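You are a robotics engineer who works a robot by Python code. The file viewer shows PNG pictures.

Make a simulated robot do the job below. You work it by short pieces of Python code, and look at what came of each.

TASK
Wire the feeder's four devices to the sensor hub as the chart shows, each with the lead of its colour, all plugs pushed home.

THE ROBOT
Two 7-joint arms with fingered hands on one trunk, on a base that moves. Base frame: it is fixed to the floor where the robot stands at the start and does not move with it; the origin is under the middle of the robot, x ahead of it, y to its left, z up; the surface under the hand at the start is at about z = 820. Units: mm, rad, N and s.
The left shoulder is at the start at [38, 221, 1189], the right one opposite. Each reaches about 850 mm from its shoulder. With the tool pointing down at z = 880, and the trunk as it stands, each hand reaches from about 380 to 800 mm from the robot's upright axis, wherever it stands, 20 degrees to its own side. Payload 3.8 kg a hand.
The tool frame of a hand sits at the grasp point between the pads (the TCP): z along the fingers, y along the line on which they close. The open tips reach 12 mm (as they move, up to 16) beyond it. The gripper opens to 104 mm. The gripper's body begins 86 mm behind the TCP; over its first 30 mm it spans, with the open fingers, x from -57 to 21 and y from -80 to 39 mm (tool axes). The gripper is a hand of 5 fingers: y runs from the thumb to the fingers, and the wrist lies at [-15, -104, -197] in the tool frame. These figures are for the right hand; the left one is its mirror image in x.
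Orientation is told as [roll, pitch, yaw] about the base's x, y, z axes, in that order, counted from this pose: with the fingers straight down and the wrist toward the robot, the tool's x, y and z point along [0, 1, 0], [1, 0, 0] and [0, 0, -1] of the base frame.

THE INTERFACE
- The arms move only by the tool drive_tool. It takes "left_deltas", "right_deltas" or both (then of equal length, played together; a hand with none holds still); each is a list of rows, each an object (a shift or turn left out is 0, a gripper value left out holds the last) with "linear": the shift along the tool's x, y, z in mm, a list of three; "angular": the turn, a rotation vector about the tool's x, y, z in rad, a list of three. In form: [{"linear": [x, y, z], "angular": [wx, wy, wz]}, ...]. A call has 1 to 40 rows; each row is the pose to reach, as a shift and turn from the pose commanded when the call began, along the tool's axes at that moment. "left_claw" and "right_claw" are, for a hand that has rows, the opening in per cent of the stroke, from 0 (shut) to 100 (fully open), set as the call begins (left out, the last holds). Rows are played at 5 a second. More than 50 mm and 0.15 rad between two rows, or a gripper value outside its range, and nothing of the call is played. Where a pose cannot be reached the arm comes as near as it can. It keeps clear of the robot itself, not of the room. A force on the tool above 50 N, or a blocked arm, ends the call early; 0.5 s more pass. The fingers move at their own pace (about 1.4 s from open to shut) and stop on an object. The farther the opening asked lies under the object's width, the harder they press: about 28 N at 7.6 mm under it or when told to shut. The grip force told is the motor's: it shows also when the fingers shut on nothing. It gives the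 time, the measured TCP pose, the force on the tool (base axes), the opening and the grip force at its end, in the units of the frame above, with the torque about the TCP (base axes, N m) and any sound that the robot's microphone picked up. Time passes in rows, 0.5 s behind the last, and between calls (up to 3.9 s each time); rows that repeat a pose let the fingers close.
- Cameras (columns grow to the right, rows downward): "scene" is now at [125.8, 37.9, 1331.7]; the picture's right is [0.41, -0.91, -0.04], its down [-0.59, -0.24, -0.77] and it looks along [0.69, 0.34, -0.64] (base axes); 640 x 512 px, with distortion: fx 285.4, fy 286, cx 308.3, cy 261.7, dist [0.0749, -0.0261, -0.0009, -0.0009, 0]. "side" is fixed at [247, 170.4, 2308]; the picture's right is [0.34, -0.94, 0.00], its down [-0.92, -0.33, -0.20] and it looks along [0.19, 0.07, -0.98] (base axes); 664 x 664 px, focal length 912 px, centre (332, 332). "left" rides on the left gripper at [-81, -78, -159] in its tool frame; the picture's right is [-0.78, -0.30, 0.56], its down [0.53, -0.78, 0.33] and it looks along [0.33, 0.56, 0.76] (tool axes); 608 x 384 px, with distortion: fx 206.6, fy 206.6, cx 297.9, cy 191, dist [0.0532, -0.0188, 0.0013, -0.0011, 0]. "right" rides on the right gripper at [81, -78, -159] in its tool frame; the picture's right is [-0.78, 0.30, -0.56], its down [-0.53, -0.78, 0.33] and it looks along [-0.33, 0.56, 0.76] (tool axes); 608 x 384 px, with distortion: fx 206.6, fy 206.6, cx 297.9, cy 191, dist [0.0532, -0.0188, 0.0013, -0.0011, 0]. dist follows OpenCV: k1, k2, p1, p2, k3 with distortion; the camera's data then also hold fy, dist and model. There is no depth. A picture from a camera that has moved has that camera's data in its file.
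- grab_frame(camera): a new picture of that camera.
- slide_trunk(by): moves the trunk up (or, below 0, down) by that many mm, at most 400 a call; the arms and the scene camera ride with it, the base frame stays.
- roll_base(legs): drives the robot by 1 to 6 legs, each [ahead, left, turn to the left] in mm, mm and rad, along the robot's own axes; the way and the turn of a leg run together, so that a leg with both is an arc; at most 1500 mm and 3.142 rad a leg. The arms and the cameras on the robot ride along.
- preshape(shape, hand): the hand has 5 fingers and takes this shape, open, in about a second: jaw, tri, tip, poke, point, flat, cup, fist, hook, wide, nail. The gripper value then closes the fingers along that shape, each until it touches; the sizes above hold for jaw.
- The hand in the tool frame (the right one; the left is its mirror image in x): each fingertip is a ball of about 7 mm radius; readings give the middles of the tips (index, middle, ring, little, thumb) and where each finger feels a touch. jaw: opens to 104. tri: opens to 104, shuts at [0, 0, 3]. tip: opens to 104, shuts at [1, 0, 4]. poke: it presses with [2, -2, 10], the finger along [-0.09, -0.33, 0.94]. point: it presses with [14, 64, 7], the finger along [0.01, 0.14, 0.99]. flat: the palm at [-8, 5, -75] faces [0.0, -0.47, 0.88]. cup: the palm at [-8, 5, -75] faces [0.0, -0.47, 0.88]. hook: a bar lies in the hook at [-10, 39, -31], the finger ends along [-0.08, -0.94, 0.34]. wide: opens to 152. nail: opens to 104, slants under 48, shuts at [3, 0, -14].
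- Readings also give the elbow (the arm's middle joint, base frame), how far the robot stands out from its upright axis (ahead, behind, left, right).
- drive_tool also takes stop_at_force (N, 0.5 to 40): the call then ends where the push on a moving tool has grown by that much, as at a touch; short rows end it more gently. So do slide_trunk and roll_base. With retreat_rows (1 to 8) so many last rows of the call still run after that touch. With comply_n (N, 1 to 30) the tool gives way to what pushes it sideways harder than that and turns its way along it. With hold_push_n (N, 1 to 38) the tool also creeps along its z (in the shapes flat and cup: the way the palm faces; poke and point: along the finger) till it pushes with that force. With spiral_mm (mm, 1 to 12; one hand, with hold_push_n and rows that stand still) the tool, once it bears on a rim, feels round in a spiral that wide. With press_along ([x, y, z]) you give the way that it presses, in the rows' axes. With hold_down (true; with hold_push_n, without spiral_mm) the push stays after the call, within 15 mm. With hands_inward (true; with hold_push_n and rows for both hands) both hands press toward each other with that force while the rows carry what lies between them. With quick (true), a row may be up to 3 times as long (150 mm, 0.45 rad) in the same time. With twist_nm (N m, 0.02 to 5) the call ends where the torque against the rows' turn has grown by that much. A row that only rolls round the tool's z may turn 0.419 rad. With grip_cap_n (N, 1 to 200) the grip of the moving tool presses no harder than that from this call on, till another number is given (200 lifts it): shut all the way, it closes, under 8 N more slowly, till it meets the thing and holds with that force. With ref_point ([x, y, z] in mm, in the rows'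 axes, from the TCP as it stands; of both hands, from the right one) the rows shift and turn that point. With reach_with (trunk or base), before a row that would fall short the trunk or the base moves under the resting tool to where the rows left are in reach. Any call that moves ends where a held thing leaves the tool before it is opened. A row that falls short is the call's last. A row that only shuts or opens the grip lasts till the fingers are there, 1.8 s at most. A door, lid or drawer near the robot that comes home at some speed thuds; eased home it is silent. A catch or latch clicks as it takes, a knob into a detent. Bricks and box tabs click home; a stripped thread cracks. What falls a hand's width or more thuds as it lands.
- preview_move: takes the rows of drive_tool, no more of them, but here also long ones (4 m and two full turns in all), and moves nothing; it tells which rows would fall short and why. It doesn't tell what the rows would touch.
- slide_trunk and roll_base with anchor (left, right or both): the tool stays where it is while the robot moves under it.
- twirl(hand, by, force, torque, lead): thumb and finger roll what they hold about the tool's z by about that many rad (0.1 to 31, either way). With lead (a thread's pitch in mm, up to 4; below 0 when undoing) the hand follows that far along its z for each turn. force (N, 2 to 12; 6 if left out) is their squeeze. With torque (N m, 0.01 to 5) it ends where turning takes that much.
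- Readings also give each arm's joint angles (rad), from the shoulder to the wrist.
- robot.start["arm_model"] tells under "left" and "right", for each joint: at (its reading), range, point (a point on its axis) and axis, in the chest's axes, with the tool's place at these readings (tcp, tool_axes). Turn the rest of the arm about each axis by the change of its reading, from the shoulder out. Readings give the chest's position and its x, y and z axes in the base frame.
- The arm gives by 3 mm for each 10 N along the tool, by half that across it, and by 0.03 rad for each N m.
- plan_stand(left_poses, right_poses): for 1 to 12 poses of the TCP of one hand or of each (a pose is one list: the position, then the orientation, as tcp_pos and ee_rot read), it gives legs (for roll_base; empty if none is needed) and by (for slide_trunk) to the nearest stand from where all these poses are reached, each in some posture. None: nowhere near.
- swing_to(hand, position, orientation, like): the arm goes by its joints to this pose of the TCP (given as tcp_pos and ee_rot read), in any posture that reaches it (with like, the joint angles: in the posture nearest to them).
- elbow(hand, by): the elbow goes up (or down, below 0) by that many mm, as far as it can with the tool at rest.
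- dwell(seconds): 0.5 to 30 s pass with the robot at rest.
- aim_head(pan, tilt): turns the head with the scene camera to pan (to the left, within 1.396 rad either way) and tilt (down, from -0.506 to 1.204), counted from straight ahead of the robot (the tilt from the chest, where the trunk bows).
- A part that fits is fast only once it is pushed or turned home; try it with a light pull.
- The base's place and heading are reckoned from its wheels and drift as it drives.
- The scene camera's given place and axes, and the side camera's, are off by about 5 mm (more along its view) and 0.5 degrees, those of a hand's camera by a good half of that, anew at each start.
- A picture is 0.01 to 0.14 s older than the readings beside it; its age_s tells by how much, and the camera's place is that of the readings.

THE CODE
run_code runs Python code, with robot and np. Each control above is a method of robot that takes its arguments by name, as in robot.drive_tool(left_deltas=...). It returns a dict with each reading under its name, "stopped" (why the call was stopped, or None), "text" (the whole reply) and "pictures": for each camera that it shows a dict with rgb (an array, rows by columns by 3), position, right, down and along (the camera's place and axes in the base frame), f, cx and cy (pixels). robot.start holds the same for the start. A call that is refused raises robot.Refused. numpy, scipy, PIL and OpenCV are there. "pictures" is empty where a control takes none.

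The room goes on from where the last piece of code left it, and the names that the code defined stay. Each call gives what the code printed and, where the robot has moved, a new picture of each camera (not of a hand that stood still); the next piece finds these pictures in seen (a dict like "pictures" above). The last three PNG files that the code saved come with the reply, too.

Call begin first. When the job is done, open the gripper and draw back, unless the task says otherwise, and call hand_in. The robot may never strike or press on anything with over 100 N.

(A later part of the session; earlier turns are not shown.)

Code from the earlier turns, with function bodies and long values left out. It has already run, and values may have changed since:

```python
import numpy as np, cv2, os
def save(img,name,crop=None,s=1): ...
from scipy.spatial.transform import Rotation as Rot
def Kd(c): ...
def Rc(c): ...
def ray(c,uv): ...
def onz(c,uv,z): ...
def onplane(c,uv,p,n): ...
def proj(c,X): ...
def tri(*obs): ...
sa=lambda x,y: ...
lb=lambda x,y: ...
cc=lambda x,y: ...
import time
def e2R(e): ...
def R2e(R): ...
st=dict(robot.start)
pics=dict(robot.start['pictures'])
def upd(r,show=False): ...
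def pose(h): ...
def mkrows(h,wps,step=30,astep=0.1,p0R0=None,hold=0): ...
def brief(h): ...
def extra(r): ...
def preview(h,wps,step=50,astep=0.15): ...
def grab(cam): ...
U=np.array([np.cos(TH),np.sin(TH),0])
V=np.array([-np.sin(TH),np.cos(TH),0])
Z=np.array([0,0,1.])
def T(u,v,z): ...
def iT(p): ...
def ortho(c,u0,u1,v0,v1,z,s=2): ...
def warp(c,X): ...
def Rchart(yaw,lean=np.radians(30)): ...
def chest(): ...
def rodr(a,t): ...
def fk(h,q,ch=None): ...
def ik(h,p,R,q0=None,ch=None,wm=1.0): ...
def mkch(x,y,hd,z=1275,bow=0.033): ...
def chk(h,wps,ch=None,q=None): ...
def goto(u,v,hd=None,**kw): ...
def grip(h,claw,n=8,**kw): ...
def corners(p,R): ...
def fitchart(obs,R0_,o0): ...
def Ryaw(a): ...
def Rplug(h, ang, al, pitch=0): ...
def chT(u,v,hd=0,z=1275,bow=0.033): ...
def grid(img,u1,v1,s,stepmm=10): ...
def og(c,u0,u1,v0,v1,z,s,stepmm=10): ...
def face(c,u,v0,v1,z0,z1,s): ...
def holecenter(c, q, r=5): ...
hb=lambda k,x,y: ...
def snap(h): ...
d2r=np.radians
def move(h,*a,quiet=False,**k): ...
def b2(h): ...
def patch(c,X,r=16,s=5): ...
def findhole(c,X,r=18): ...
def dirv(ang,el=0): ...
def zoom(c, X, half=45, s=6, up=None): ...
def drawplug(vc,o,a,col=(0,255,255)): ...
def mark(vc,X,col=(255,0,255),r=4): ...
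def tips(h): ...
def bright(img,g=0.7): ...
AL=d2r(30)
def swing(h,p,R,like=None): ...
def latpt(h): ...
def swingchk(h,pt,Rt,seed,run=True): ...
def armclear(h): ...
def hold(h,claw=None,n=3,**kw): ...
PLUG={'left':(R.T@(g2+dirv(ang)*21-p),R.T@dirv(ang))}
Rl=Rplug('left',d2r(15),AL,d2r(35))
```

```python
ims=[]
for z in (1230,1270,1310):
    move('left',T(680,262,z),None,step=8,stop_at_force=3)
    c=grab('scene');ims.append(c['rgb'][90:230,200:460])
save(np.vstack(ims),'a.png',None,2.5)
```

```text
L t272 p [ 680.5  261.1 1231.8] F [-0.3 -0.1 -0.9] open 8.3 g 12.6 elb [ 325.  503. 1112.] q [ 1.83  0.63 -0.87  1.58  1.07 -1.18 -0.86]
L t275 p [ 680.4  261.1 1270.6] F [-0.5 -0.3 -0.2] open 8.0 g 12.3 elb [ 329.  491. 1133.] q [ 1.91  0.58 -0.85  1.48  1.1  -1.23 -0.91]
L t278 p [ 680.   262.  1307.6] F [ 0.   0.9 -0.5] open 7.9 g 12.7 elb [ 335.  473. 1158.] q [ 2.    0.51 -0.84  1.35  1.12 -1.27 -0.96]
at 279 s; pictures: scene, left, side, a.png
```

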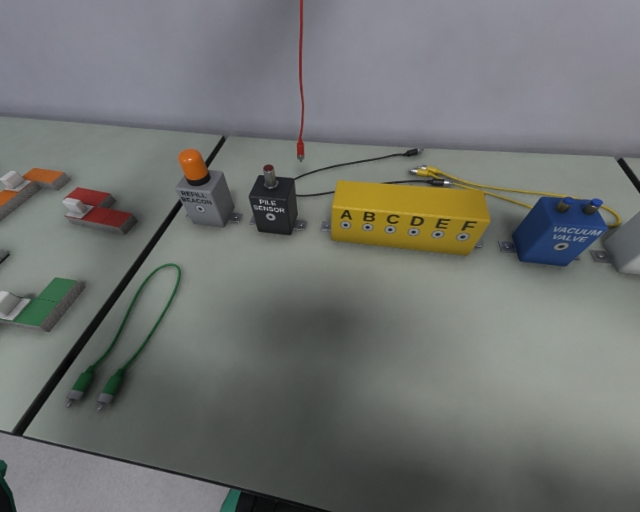

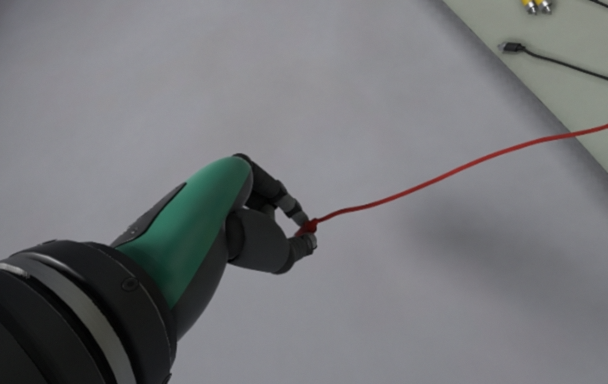

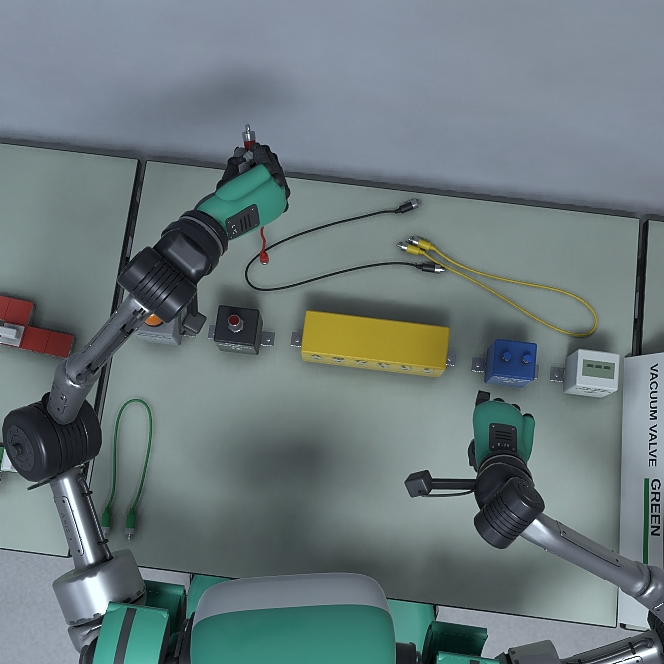

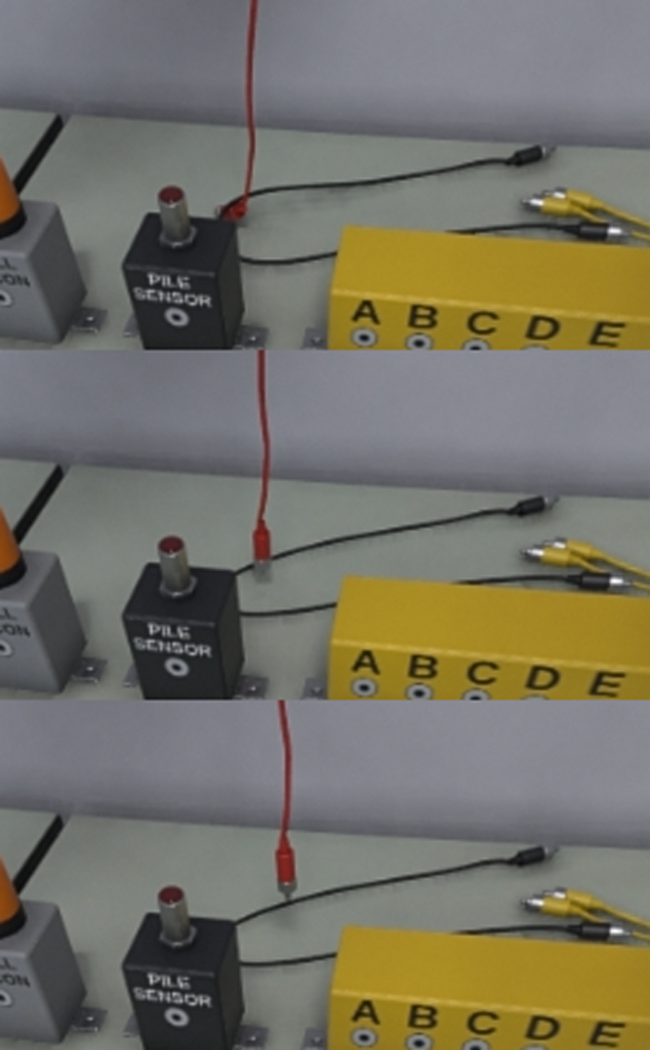

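```python
pics.update(seen)
def plugw(h):
    p,R=pose(h);o,a=PLUG[h];return p+R@o,R@a
o,a=plugw('left');ims=[]
for cam in ('left','side'):
    vc=zoom(pics[cam],o-a*20,45,7,up=-pose('left')[1][:,2] if cam=='left' else U);vc['rgb']=bright(vc['rgb']);drawplug(vc,o,a);mark(vc,tips('left')[[0,4]]);ims.append(vc['rgb'])
save(np.hstack(ims),'a.png')
print(st.get('left_touch'),st['left_fingertips'])
print(iT(tri((pics['scene'],(300,162)),(pics['side'],(265,261)))[0]))
```

```text
[[-2.5, 6.7, 5.4], None, None, None, [-1.5, -5.9, 4.1]] [[-2.0, 11.2, 3.6], [7.3, -2.2, -58.8], [25.4, -4.8, -64.5], [36.4, -5.0, -70.6], [-1.0, -11.7, 3.4]]
[677.98 273.18 871.89]
at 279 s; pictures: a.png
```

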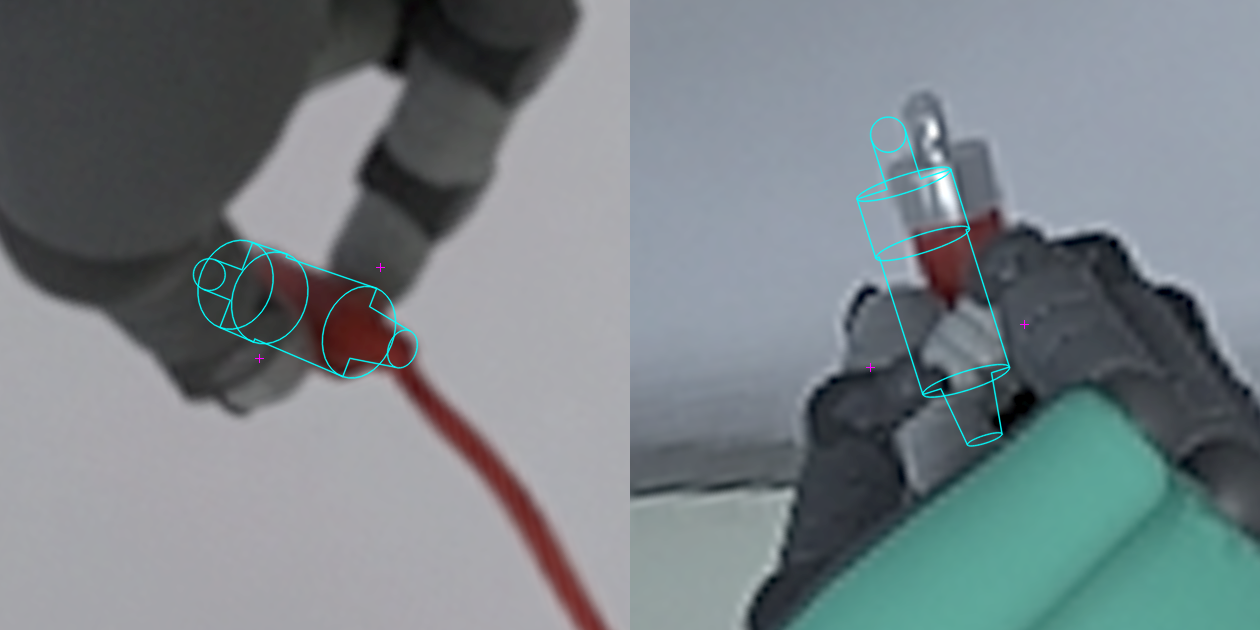

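```python
move('left',T(660,221,1355),None,step=15,stop_at_force=3)
goto(-90,125)
move('left',T(450,230,1355),None,step=20)
r=upd(robot.slide_trunk(by=130,anchor='left'));extra(r);b2('left');b2('right');print(st['chest position'])
```

```text
L t285 p [ 659.8  220.8 1356.8] F [-1.1 -0.3 -1. ] open 7.9 g 13.3 elb [ 333.  437. 1196.] q [ 2.13  0.38 -0.85  1.23  1.1  -1.34 -0.93]
  > left_touch: [[-1.9, 7.0, 5.0], -, -, -, [-1.8, -5.7, 5.2]]
  > stops so far: 1
base [-86.22 120.11   0.  ] 0.223
L t289 p [ 449.5  230.2 1356.5] F [ 0.4  0.4 -0.3] open 8.5 g 11.9 elb [ 218.  479. 1188.] q [ 2.11  0.55 -0.75  1.66  1.17 -1.55 -0.7 ]
  > left_touch: [[-2.2, 7.1, 5.2], -, -, -, [-2.1, -7.2, 3.9]]
  > stops so far: 1
L t292 p [ 451.6  230.5 1353.6] F [-0.1  0.6 -0.9] open 9.2 g 12.7 elb [ 169.  529. 1247.] q [ 1.66  0.76 -0.87  1.96  1.05 -1.29 -0.59]
R t292 p [ 322.2  -72.2 1208.7] F [ 0.7  0.3 -0.6] open 13.8 g 0.1 elb [ 103. -342. 1236.] q [ 1.59  1.06 -0.88  2.21 -1.79  1.81 -2.13]
[-123.7, 97.7, 1225.8]
at 293 s; pictures: scene, right, left, side
```

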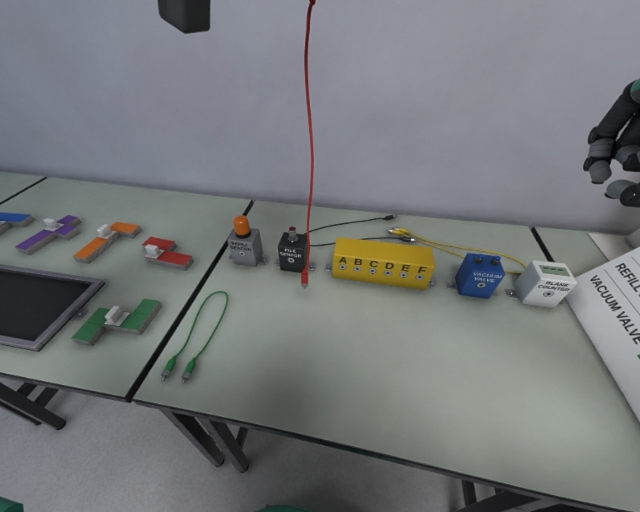

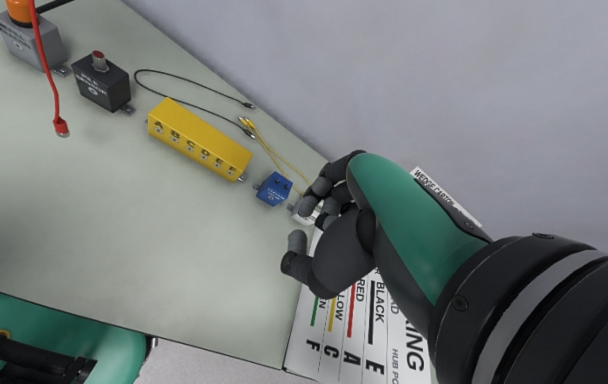

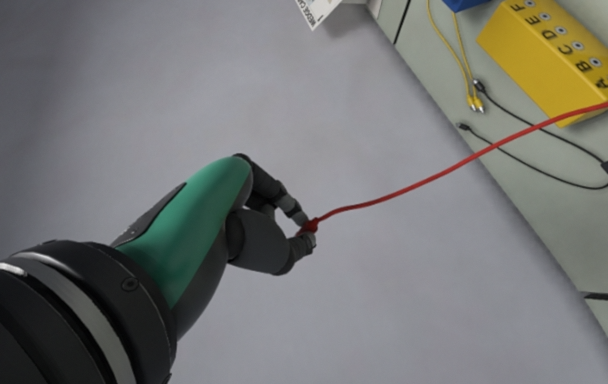

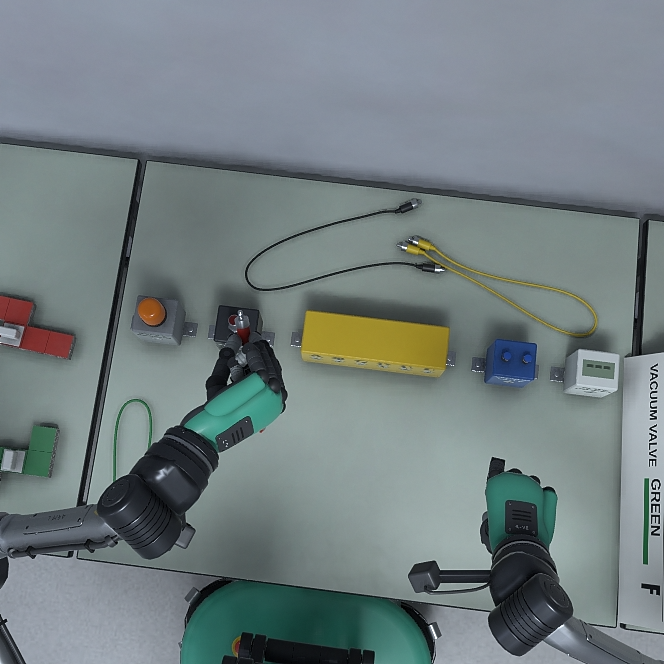

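```python
Rp=Rplug('left',0,AL)
move('left',wps=[(T(470,340,1330),None),(T(470,340,1262),None)],step=12)
move('left',wps=[(T(455,290,1215),None),(T(445,220,1130),Rplug('left',d2r(10),AL,d2r(20))),(T(440,170,1000),Rp),(T(470,170,880),Rp)],step=12,astep=0.05,stop_at_force=4)
print(st.get('left_touch'))
```

```text
STOPPED: stopped in row 6 (left hand): the held thing left the tool; the commanded pose is now the measured one
  ! heard: thud, thud
L t299 p [ 457.9  272.1 1348.1] F [ 0.1 -0.3  0.7] open 0.0 g 11.6 elb [ 145.  549. 1234.] q [ 1.59  0.87 -0.81  1.97  1.12 -1.24 -0.69]
Traceback (most recent call last):
  File "code57", line 4, in <module>
    move('left',wps=[(T(455,290,1215),None),(T(445,220,1130),Rplug('left',d2r(10),AL,d2r(20))),(T(440,170,1000),Rp),(T(470,170,880),Rp)],step=12,astep=0.05,stop_at_force=4)
    ~~~~^^^^^^^^^^^^^^^^^^^^^^^^^^^^^^^^^^^^^^^^^^^^^^^^^^^^^^^^^^^^^^^^^^^^^^^^^^^^^^^^^^^^^^^^^^^^^^^^^^^^^^^^^^^^^^^^^^^^^^^^^^^^^^^^^^^^^^^^^^^^^^^^^^^^^^^^^^^^^^^^^^^^
  File "code37", line 4, in move
    r=_move(h,*a,quiet=True,**k)
  File "code3", line 41, in move
    r=upd(robot.drive_tool(**a,**kw))
          ~~~~~~~~~~~~~~~~^^^^^^^^^^
Refused: the rows must be a list of 1 to 40 entries
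at 299 s; pictures: scene, left, side
```

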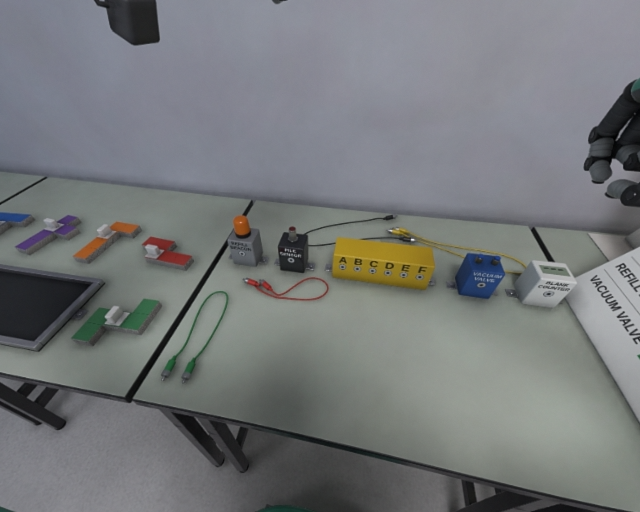

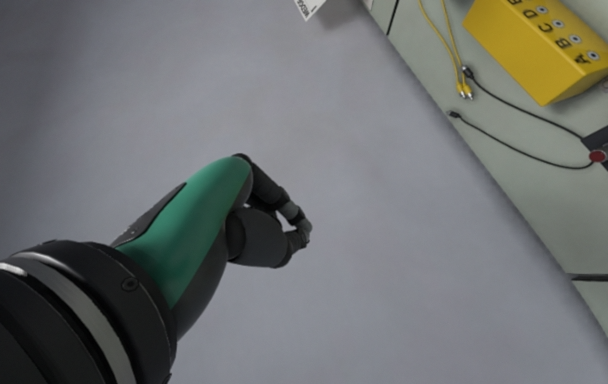

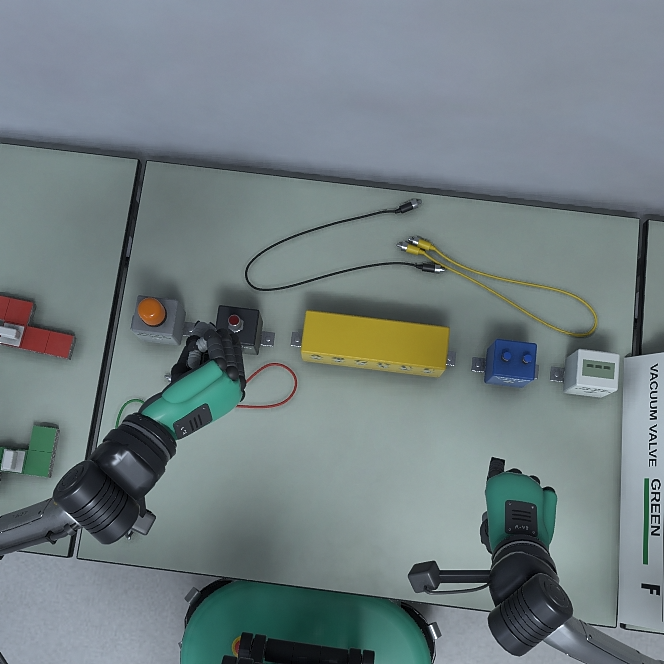

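```python
class Lost(Exception): pass
def move(h,p=None,R=None,wps=None,step=30,astep=0.1,claw=None,hold=0,quiet=False,**kw):
    wps=wps or [(p,R)]
    p0,Ra=pose(h);rows=mkrows(h,wps,step,astep,hold=hold)
    absr=[(p0+Ra@np.array(r['linear']),Ra@Rot.from_rotvec(r['angular']).as_matrix()) for r in rows]
    k=int(np.ceil(len(absr)/40));n_=int(np.ceil(len(absr)/k))
    for i in range(k):
        ch=absr[i*n_:(i+1)*n_]
        rr=[dict(linear=(Ra.T@(a-p0)).tolist(),angular=Rot.from_matrix(Ra.T@b).as_rotvec().tolist()) for a,b in ch]
        a={h+'_deltas':rr}
        if claw is not None and i==0:a[h+'_claw']=claw
        r=upd(robot.drive_tool(**a,**kw));p0,Ra=ch[-1]
        bad=False
        for l in r['text'].split('\n'):
            if 'out of reach' in l or 'heard' in l: print('  !',l)
            if 'out of reach' in l: bad=True
        if r['stopped'] and 'left the tool' in r['stopped']: b2(h);raise Lost()
        if r['stopped'] or bad: break
    r['short']=bad
    if not quiet:b2(h)
    return r
move('left',T(430,480,1150),Rplug('left',d2r(15),AL),step=30)
move('right',T(400,230,1000),Ryaw(0),step=30,claw=40,hold=2)
c=snap('right');c2=grab('side')
save(np.hstack([og(c,380,540,180,440,826,3,20),og(c2,380,540,180,440,826,3,20)]),'a.png')
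```

```text
L t303 p [ 429.8  479.6 1149. ] F [ 0.3 -0.2  0.1] open 1.0 g 28.2 elb [  22.  625. 1205.] q [ 1.13  1.35 -0.69  1.72  1.84 -1.22 -1.18]
R t306 p [ 399.5  232.1 1002.3] F [-0.2 -0.4 -0.4] open 41.7 g 0.0 elb [ 231. -108. 1169.] q [ 1.43  0.13 -1.44  1.6  -2.41  1.59 -1.73]
at 306 s; pictures: scene, right, left, side, a.png
```

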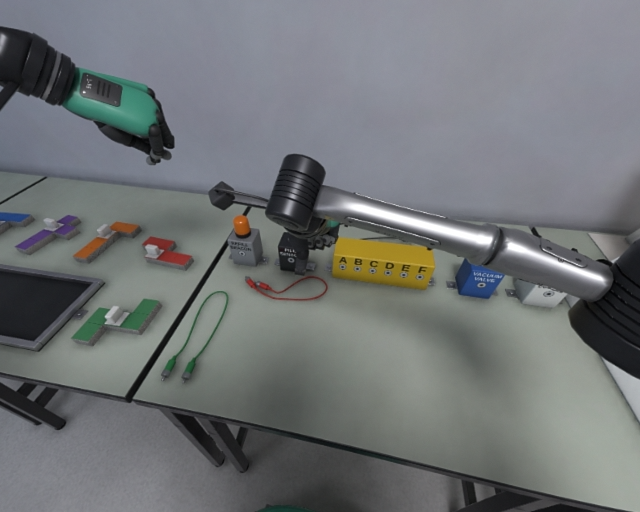

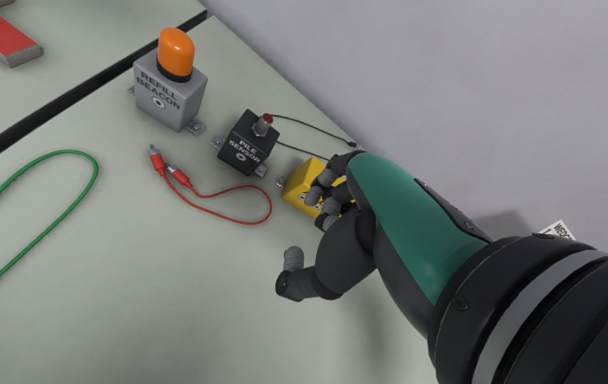

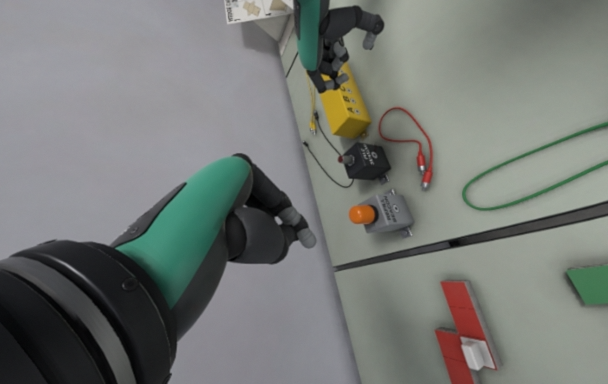

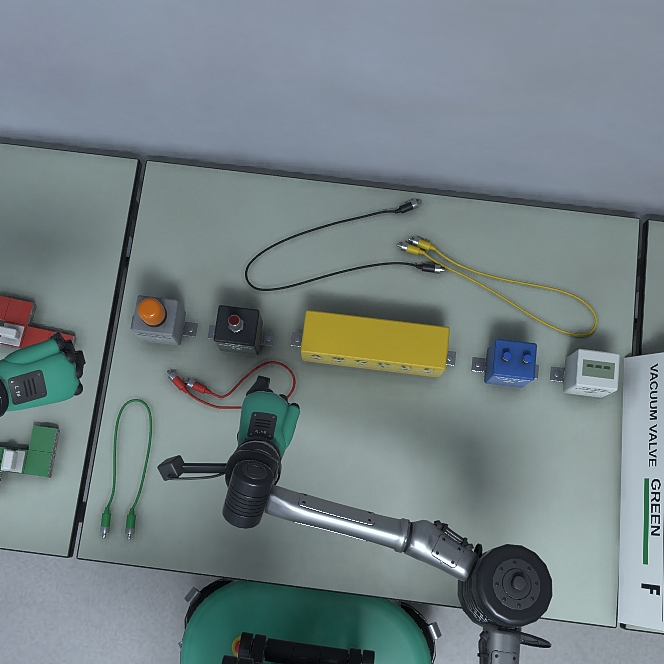

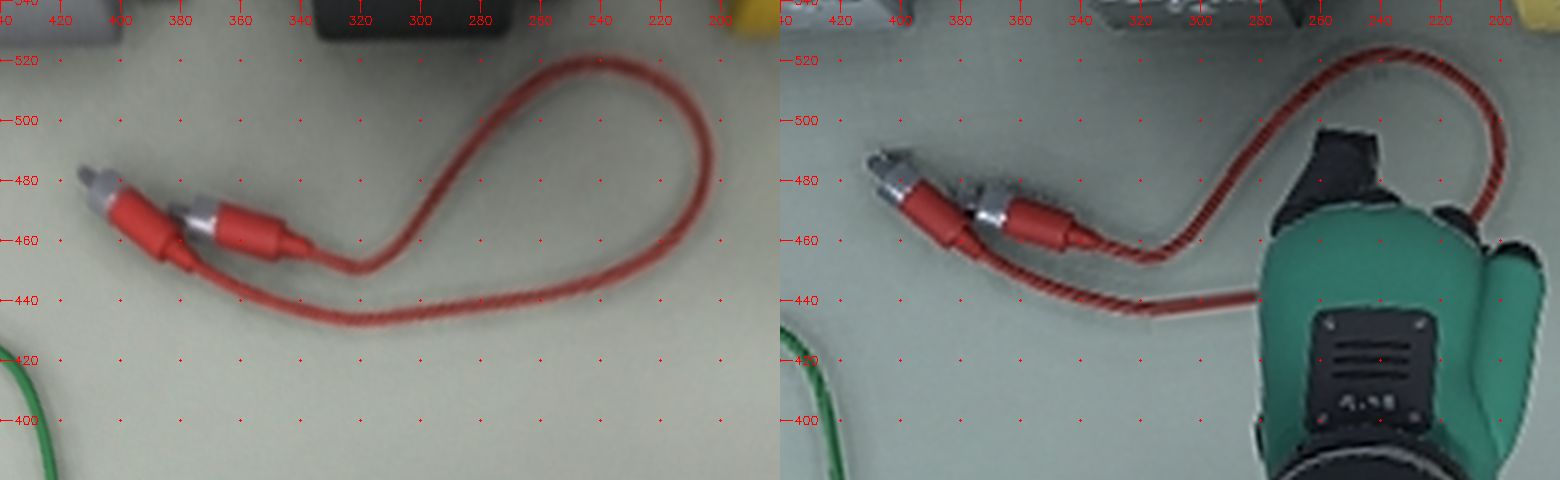

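```python
move('right',T(400,30,1050),Ryaw(0),step=30,quiet=True)
upd(robot.preshape(shape='nail',hand='left'))
def Rlead(h,ang,al=0,roll=0):
    # index finger toward the plug's tip; al>0 leans the fingers forward; roll>0 brings the wrist over the plug
    d=dirv(ang);z=np.sin(al)*d-np.cos(al)*Z;x=np.cos(al)*d+np.sin(al)*Z
    if h=='left':x=-x
    R=np.array([x,np.cross(z,x),z]).T
    sg=1 if h=='right' else -1
    return rodr(d,sg*roll)@R
for h in ('left','right'): print(h,iT(Rlead(h,0,0,d2r(28))@np.array([-15 if h=='right' else 15,-104,-197])))
NP={'left':np.array([-2.7,0,-14.]),'right':np.array([2.7,0,-14.])}
ang=d2r(183);g=T(235,467,827);Rk=Rlead('left',ang)
chk('left',[(g-Rk@NP['left'],Rk)])
move('left',T(330,480,1000),Rk,claw=26,step=25)
move('left',g+Z*45-Rk@NP['left'],Rk,step=15,hold=2)
def view(c,o,a,half=45,s=7,up=None,h=None,ctr=None):
    vc=zoom(c,o-a*15 if ctr is None else ctr,half,s,up);vc['rgb']=bright(vc['rgb'],0.8);drawplug(vc,o,a)
    if h:mark(vc,tips(h)[[0,4]])
    return vc
c=snap('left');save(view(c,g+dirv(ang)*21,dirv(ang),55,h='left')['rgb'],'a.png')
```

```text
left [-15.     0.66 222.77]
right [-15.    -0.66 222.77]
  q [ 0.04  1.43 -0.49  1.77  2.04 -0.99 -1.6 ] err 0.0 0.00 margin 0.74 elb [ -37.  631. 1166.] wr [ 247.  572. 1010.]
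L t311 p [329.8 481.2 999.1] F [ 0.1 -0.1 -0.6] open 27.5 g 0.0 elb [  13.  623. 1187.] q [ 0.95  1.38 -0.86  1.64  2.08 -1.45 -1.33]
L t314 p [238.3 467.8 858.8] F [ 0.6 -0.4 -0.2] open 27.3 g 0.0 elb [ -36.  638. 1211.] q [ 0.63  1.58 -1.06  1.87  2.16 -0.97 -1.59]
at 314 s; pictures: scene, right, left, side, a.png
```

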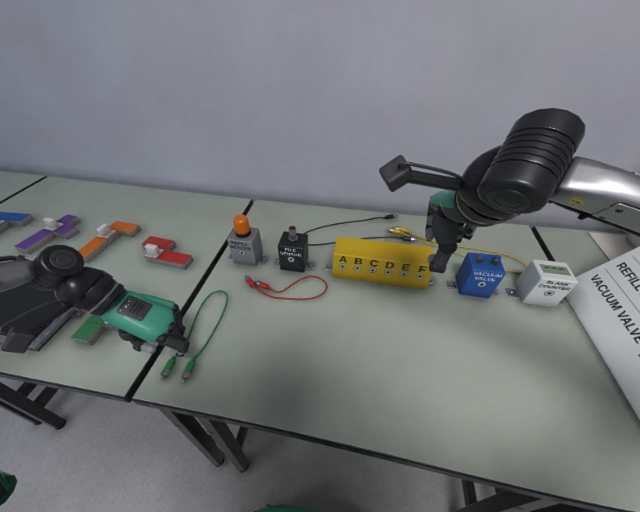

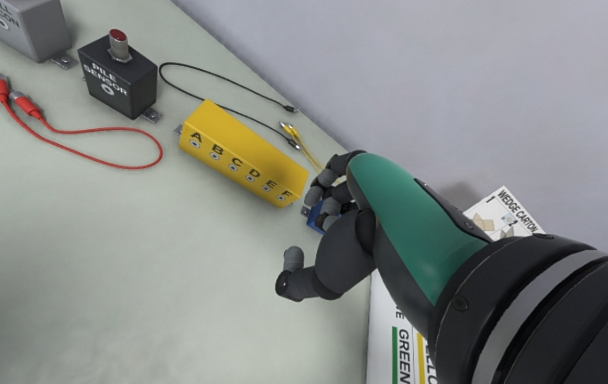

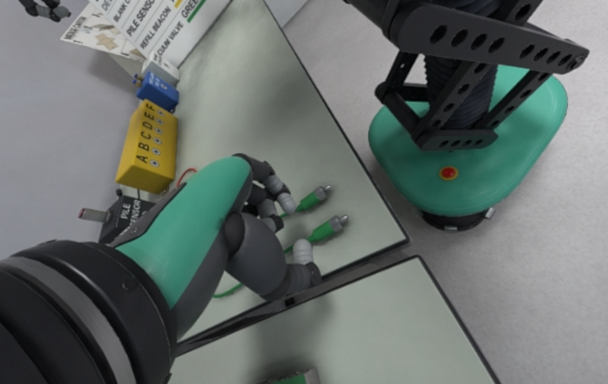

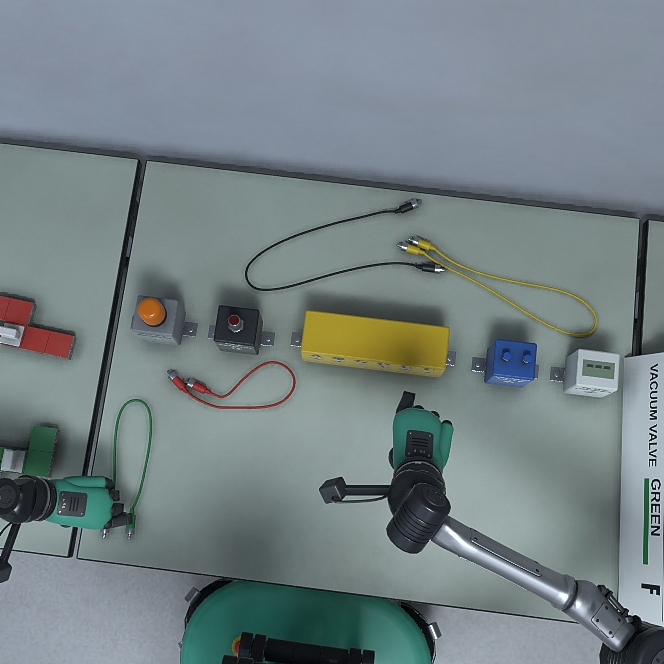

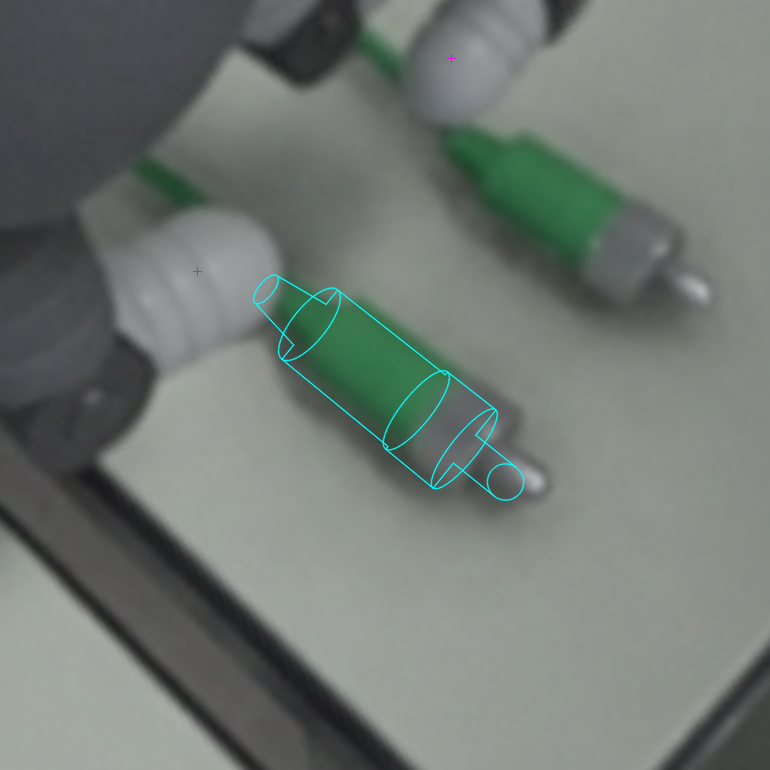

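```python
from scipy.optimize import minimize
from scipy.ndimage import map_coordinates
def edgepts(cpos,o,a):
    w_=o-a*15-cpos;w_/=np.linalg.norm(w_);e1=np.cross(a,w_);e1/=np.linalg.norm(e1);e2=np.cross(a,e1)
    if e2@w_>0:e2=-e2      # toward the camera
    P_=[];Tn=[];W=[];K=[]
    def line(s0,s1,r0,r1,n,wt,k):
        for sg in (1,-1):
            for t in np.linspace(0,1,n):
                P_.append(o+a*(s0+(s1-s0)*t)+sg*e1*(r0+(r1-r0)*t));Tn.append(a*(s1-s0)+sg*e1*(r1-r0));W.append(wt);K.append(k)
    def arc(s_,r,sg,n,wt,k,lim=1.2):
        for t in np.linspace(-lim,lim,n):
            P_.append(o+a*s_+r*(np.sin(t)*e1+sg*np.cos(t)*e2));Tn.append(np.cos(t)*e1-sg*np.sin(t)*e2);W.append(wt);K.append(k)
    front=a@w_<0   # the front face is seen
    line(-28,-11,6.5,6.5,9,1,1);line(-7.5,-1.5,7,7,3,0.7,0);line(-37.5,-32,2.8,3.6,3,0.6,1)
    arc(-9,6.8,1,9,1.3,1)
    arc(-29.7,6.3,1 if front else -1,0,1,1)
    for sg in (1,):
        if front: arc(-29.7,6.3,1,6,0.5,1);arc(0,7,-1,6,0.5,0);arc(0,7,1,6,0.4,0)
        else: arc(0,7,1,6,0.5,0);arc(-29.7,6.3,-1,6,0.5,1)
    c_=abs(a@w_);smin=2 if front else max(2,7*c_/np.sqrt(1-c_*c_)+1)
    if smin<7.5:
        line(smin,7.5,2.5,2.5,3,0.8,0)
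        e3=np.cross(e1,w_);e3*=np.sign(e3@a)
        for t in np.linspace(-1.1,1.1,5):
            P_.append(o+a*7.5+2.5*(np.sin(t)*e1+np.cos(t)*e3));Tn.append(np.cos(t)*e1-np.sin(t)*e3);W.append(0.9);K.append(0)
    return np.array(P_),np.array(Tn),np.array(W),np.array(K)
def prepview(c,ctr,sig,black=False):
    vc=zoom(c,ctr,48,3);I=np.log(vc['rgb'].astype(np.float32)+12)
    Lm=I.mean(2);ch=[Lm,(I[...,0]-I[...,1])*1.2,(I[...,0]+I[...,1]-2*I[...,2])*0.6]
    G=[]
    for x in ch:
        x=cv2.GaussianBlur(x,(0,0),sig*3);G.append(np.gradient(x)[::-1])
    vc['G']=np.array(G)*3;vc['R']=Rc(vc);vc['black']=black;return vc
def vscore(vc,o,a):
    P_,Tn,W,K=edgepts(vc['position'],o,a)
    def pr(X):
        Y=(X-vc['position'])@vc['R'];return Y[:,:2]/Y[:,2:]*vc['f']+vc['cx']
    q=pr(P_);t=pr(P_+0.01*Tn/np.linalg.norm(Tn,axis=1)[:,None])-q;t/=np.linalg.norm(t,axis=1)[:,None]+1e-12
    g_=np.array([[map_coordinates(vc['G'][i,j],[q[:,1],q[:,0]],order=1) for j in (0,1)] for i in range(3)])
    gn=g_[:,0]*-t[:,1]+g_[:,1]*t[:,0]
    lum=np.abs(gn[0]);chr_=np.hypot(gn[1],gn[2])
    m=np.where(K==1,lum if vc['black'] else chr_+0.25*lum,lum*1.3)
    return (W*np.tanh(m/0.25)).sum()/45
def fittable(cams,o,ang,black=False,z=827,rng=5,zfree=False):
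    o=np.array([o[0],o[1],z]);ctr=o-dirv(ang)*15
    def pose_(x):
        a=dirv(ang+x[2]/20);return ctr+x[0]*U+x[1]*V+a*15+(x[3]*Z if zfree else 0),a
    vs=[prepview(c,ctr,1.2,black) for c in cams];f=lambda x:-sum(vscore(v,*pose_(x)) for v in vs)
    n_=4 if zfree else 3
    cand=[np.array([i,j,k,0][:n_],float) for i in np.linspace(-rng,rng,5) for j in np.linspace(-rng,rng,5) for k in (-3,0,3)]
    cand.sort(key=f)
    best=min([minimize(f,x,method='Nelder-Mead',options=dict(initial_simplex=np.vstack([x,x+1.5*np.eye(n_)]),xatol=0.1,fatol=1e-3)) for x in cand[:4]],key=lambda r:r.fun).x
    vs=[prepview(c,ctr,0.4,black) for c in cams]
    r=minimize(f,best,method='Nelder-Mead',options=dict(initial_simplex=np.vstack([best,best+0.6*np.eye(n_)]),xatol=0.03,fatol=1e-4))
    o2,a2=pose_(r.x);print('fit',iT(o2).round(1),'ang %.1f score %.2f'%(np.degrees(ang+r.x[2]/20),-r.fun/len(cams)),'shift',r.x)
    return o2,ang+r.x[2]/20
t0=time.time()
o,an=fittable([c],g+dirv(ang)*21,ang);o_b,an_b=fittable([c],T(217,427,827),d2r(185));print(time.time()-t0)
vc=view(c,o,dirv(an),55,h='left');drawplug(vc,o_b,dirv(an_b));save(vc['rgb'],'a.png')
```

```text
fit [211.2 462.9 827. ] ang 186.8 score 0.81 shift [-2.9  -1.98  1.31]
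fit [215.9 422.9 827. ] ang 189.0 score 0.74 shift [-1.25 -3.05  1.4 ]
1.487992763519287
at 314 s; pictures: a.png
```

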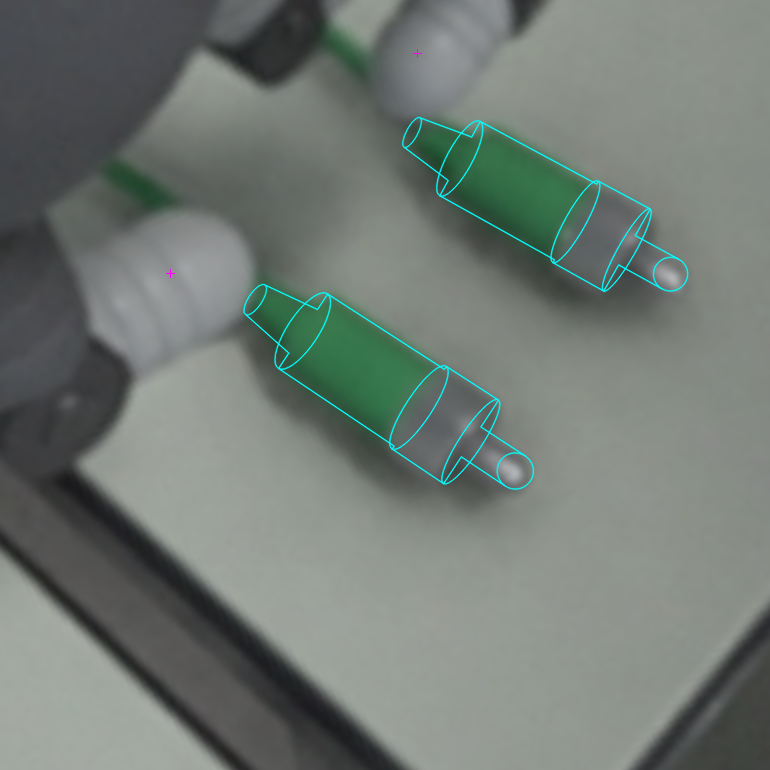

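```python
g=o-dirv(an)*21;Rk=Rlead('left',an)
move('left',g+Z*16-Rk@NP['left'],Rk,step=8,hold=1,quiet=True)
r=move('left',g-Z*6-Rk@NP['left'],Rk,step=1.5,stop_at_force=2.5)
print(st.get('left_touch'),[iT(t).round(1) for t in tips('left')[[0,4]]],st['left_fingertips'])
c=snap('left');save(view(c,o,dirv(an),55,h='left')['rgb'],'a.png')
```

```text
STOPPED: stopped in row 7 (left hand): the force on the tool changed by as much as was asked; the commanded pose now lies on the row's line, as far along as the tool got
L t317 p [234.7 465.7 822.9] F [ 0.2 -0.2  2.1] open 27.3 g 0.0 elb [ -29.  636. 1199.] q [ 0.58  1.54 -1.09  1.83  2.16 -0.87 -1.6 ]
[[1.5, 36.3, -15.0], None, None, None, None] [array([235.6, 444.6, 837.2]), array([230.7, 487.4, 837.9])] [[-1.5, 21.1, -14.3], [8.4, -3.6, -47.7], [25.8, -7.1, -54.7], [37.4, -7.8, -62.5], [-1.5, -22.0, -15.0]]
at 318 s; pictures: scene, left, side, a.png
```

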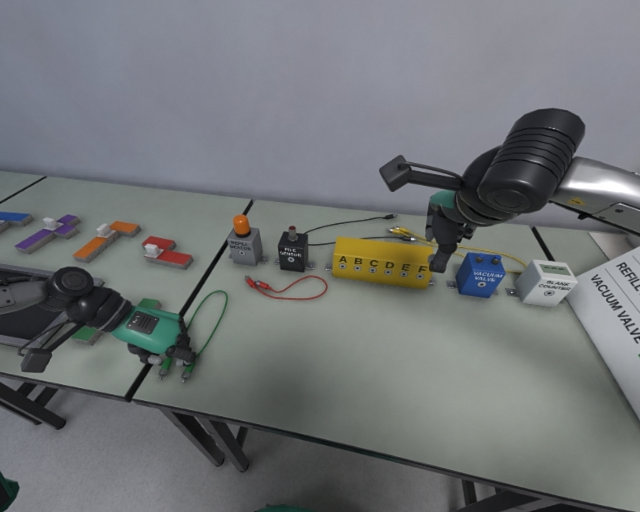

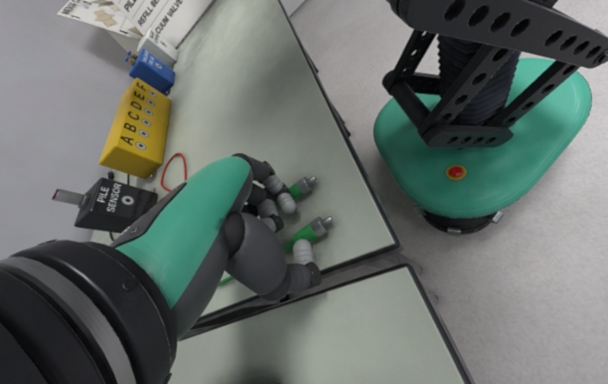

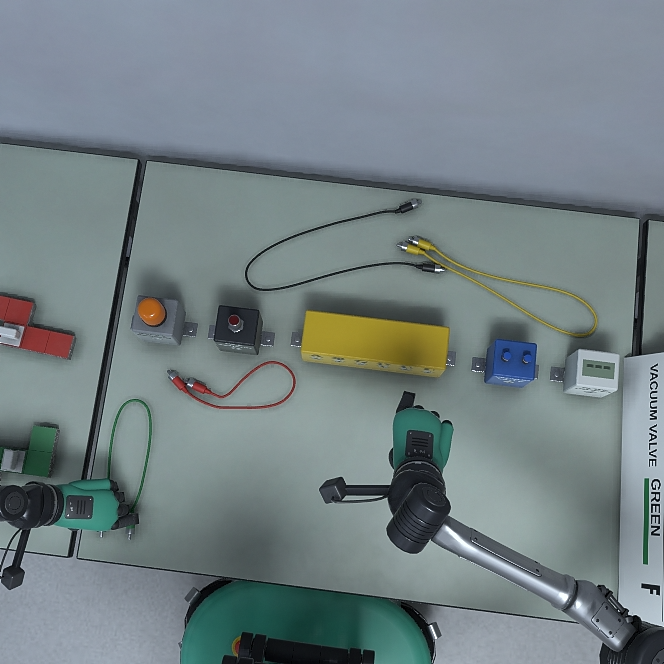

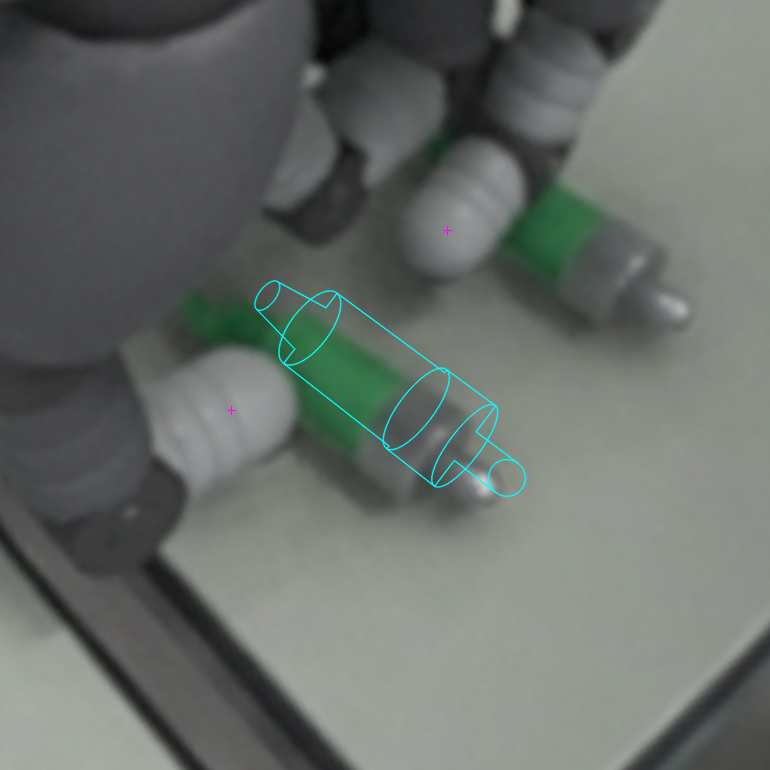

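```python
p,R=pose('left')
move('left',p+Z*60,None,step=10,quiet=True)
move('left',T(420,470,1000),Rplug('left',d2r(10),d2r(25)),step=20,astep=0.06)
upd(robot.preshape(shape='tip',hand='left'));hold('left',22)
upd(robot.preshape(shape='tip',hand='right'));hold('right',22)
viewsB=[]
for p,ang,a in [((460,400,900),0,45),((470,310,900),0,40),((440,250,930),15,30),((470,160,900),-10,45)]:
    move('left',T(*p),Rplug('left',d2r(ang),d2r(a)),step=25,hold=2);viewsB.append(snap('left'))
move('left',T(450,450,1000),Rplug('left',d2r(10),d2r(30)),step=30)
qs=chk('right',[(T(*p),Rplug('right',d2r(ang),d2r(a))) for p,ang,a in [((450,60,930),0,35),((470,160,900),0,45),((560,190,965),0,80),((590,100,965),0,88)]])
```

```text
L t323 p [419.1 470.4 999.8] F [-0.5  0.1  0.1] open 27.3 g 0.0 elb [   8.  625. 1180.] q [ 0.85  1.37 -0.79  1.72  1.92 -0.98 -1.4 ]
L t331 p [460.4 400.  899.2] F [ 1.  -0.2  0.1] open 22.4 g 0.1 elb [  32.  604. 1124.] q [ 0.67  1.19 -0.88  1.69  1.9  -0.55 -1.87]
L t333 p [471.2 309.7 900.8] F [0.1 0.5 0.4] open 22.4 g 0.1 elb [  72.  579. 1104.] q [ 0.83  1.01 -1.01  1.72  1.5  -0.61 -1.4 ]
L t334 p [439.8 250.7 930.3] F [ 0.4 -0.4  0.6] open 22.4 g 0.0 elb [  95.  559. 1101.] q [ 0.91  0.92 -1.04  1.91  1.03 -0.82 -0.58]
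L t336 p [468.8 160.3 899.1] F [ 0.3 -0.3  0.4] open 22.4 g 0.1 elb [ 127.  513. 1076.] q [ 0.93  0.72 -1.16  1.68  1.24 -0.58 -1.26]
L t338 p [ 452.   449.4 1001.3] F [-0.1 -1.1  0.1] open 22.4 g 0.0 elb [  32.  621. 1171.] q [ 0.96  1.29 -0.89  1.7   1.83 -0.9  -1.38]
  q [ 2.06  0.58 -2.47  1.81 -2.55  0.05 -2.74] err 0.0 0.00 margin 0.10 elb [ 183. -242. 1305.] wr [ 349.  -44. 1100.]
  q [ 1.63  0.46 -2.06  1.66 -2.79  0.36 -2.81] err 0.0 0.00 margin 0.07 elb [ 214. -205. 1205.] wr [ 341.   56. 1050.]
  q [ 1.65  0.27 -1.95  1.37 -2.86  0.4  -3.  ] err 34.5 0.28 margin 0.00 elb [ 230. -149. 1216.] wr [ 401.  107. 1101.]
  q [ 1.73  0.42 -2.03  1.35 -2.86  0.24 -3.  ] err 49.9 0.40 margin 0.00 elb [ 219. -192. 1234.] wr [ 435.   25. 1113.]
at 339 s; pictures: scene, right, left, side
```

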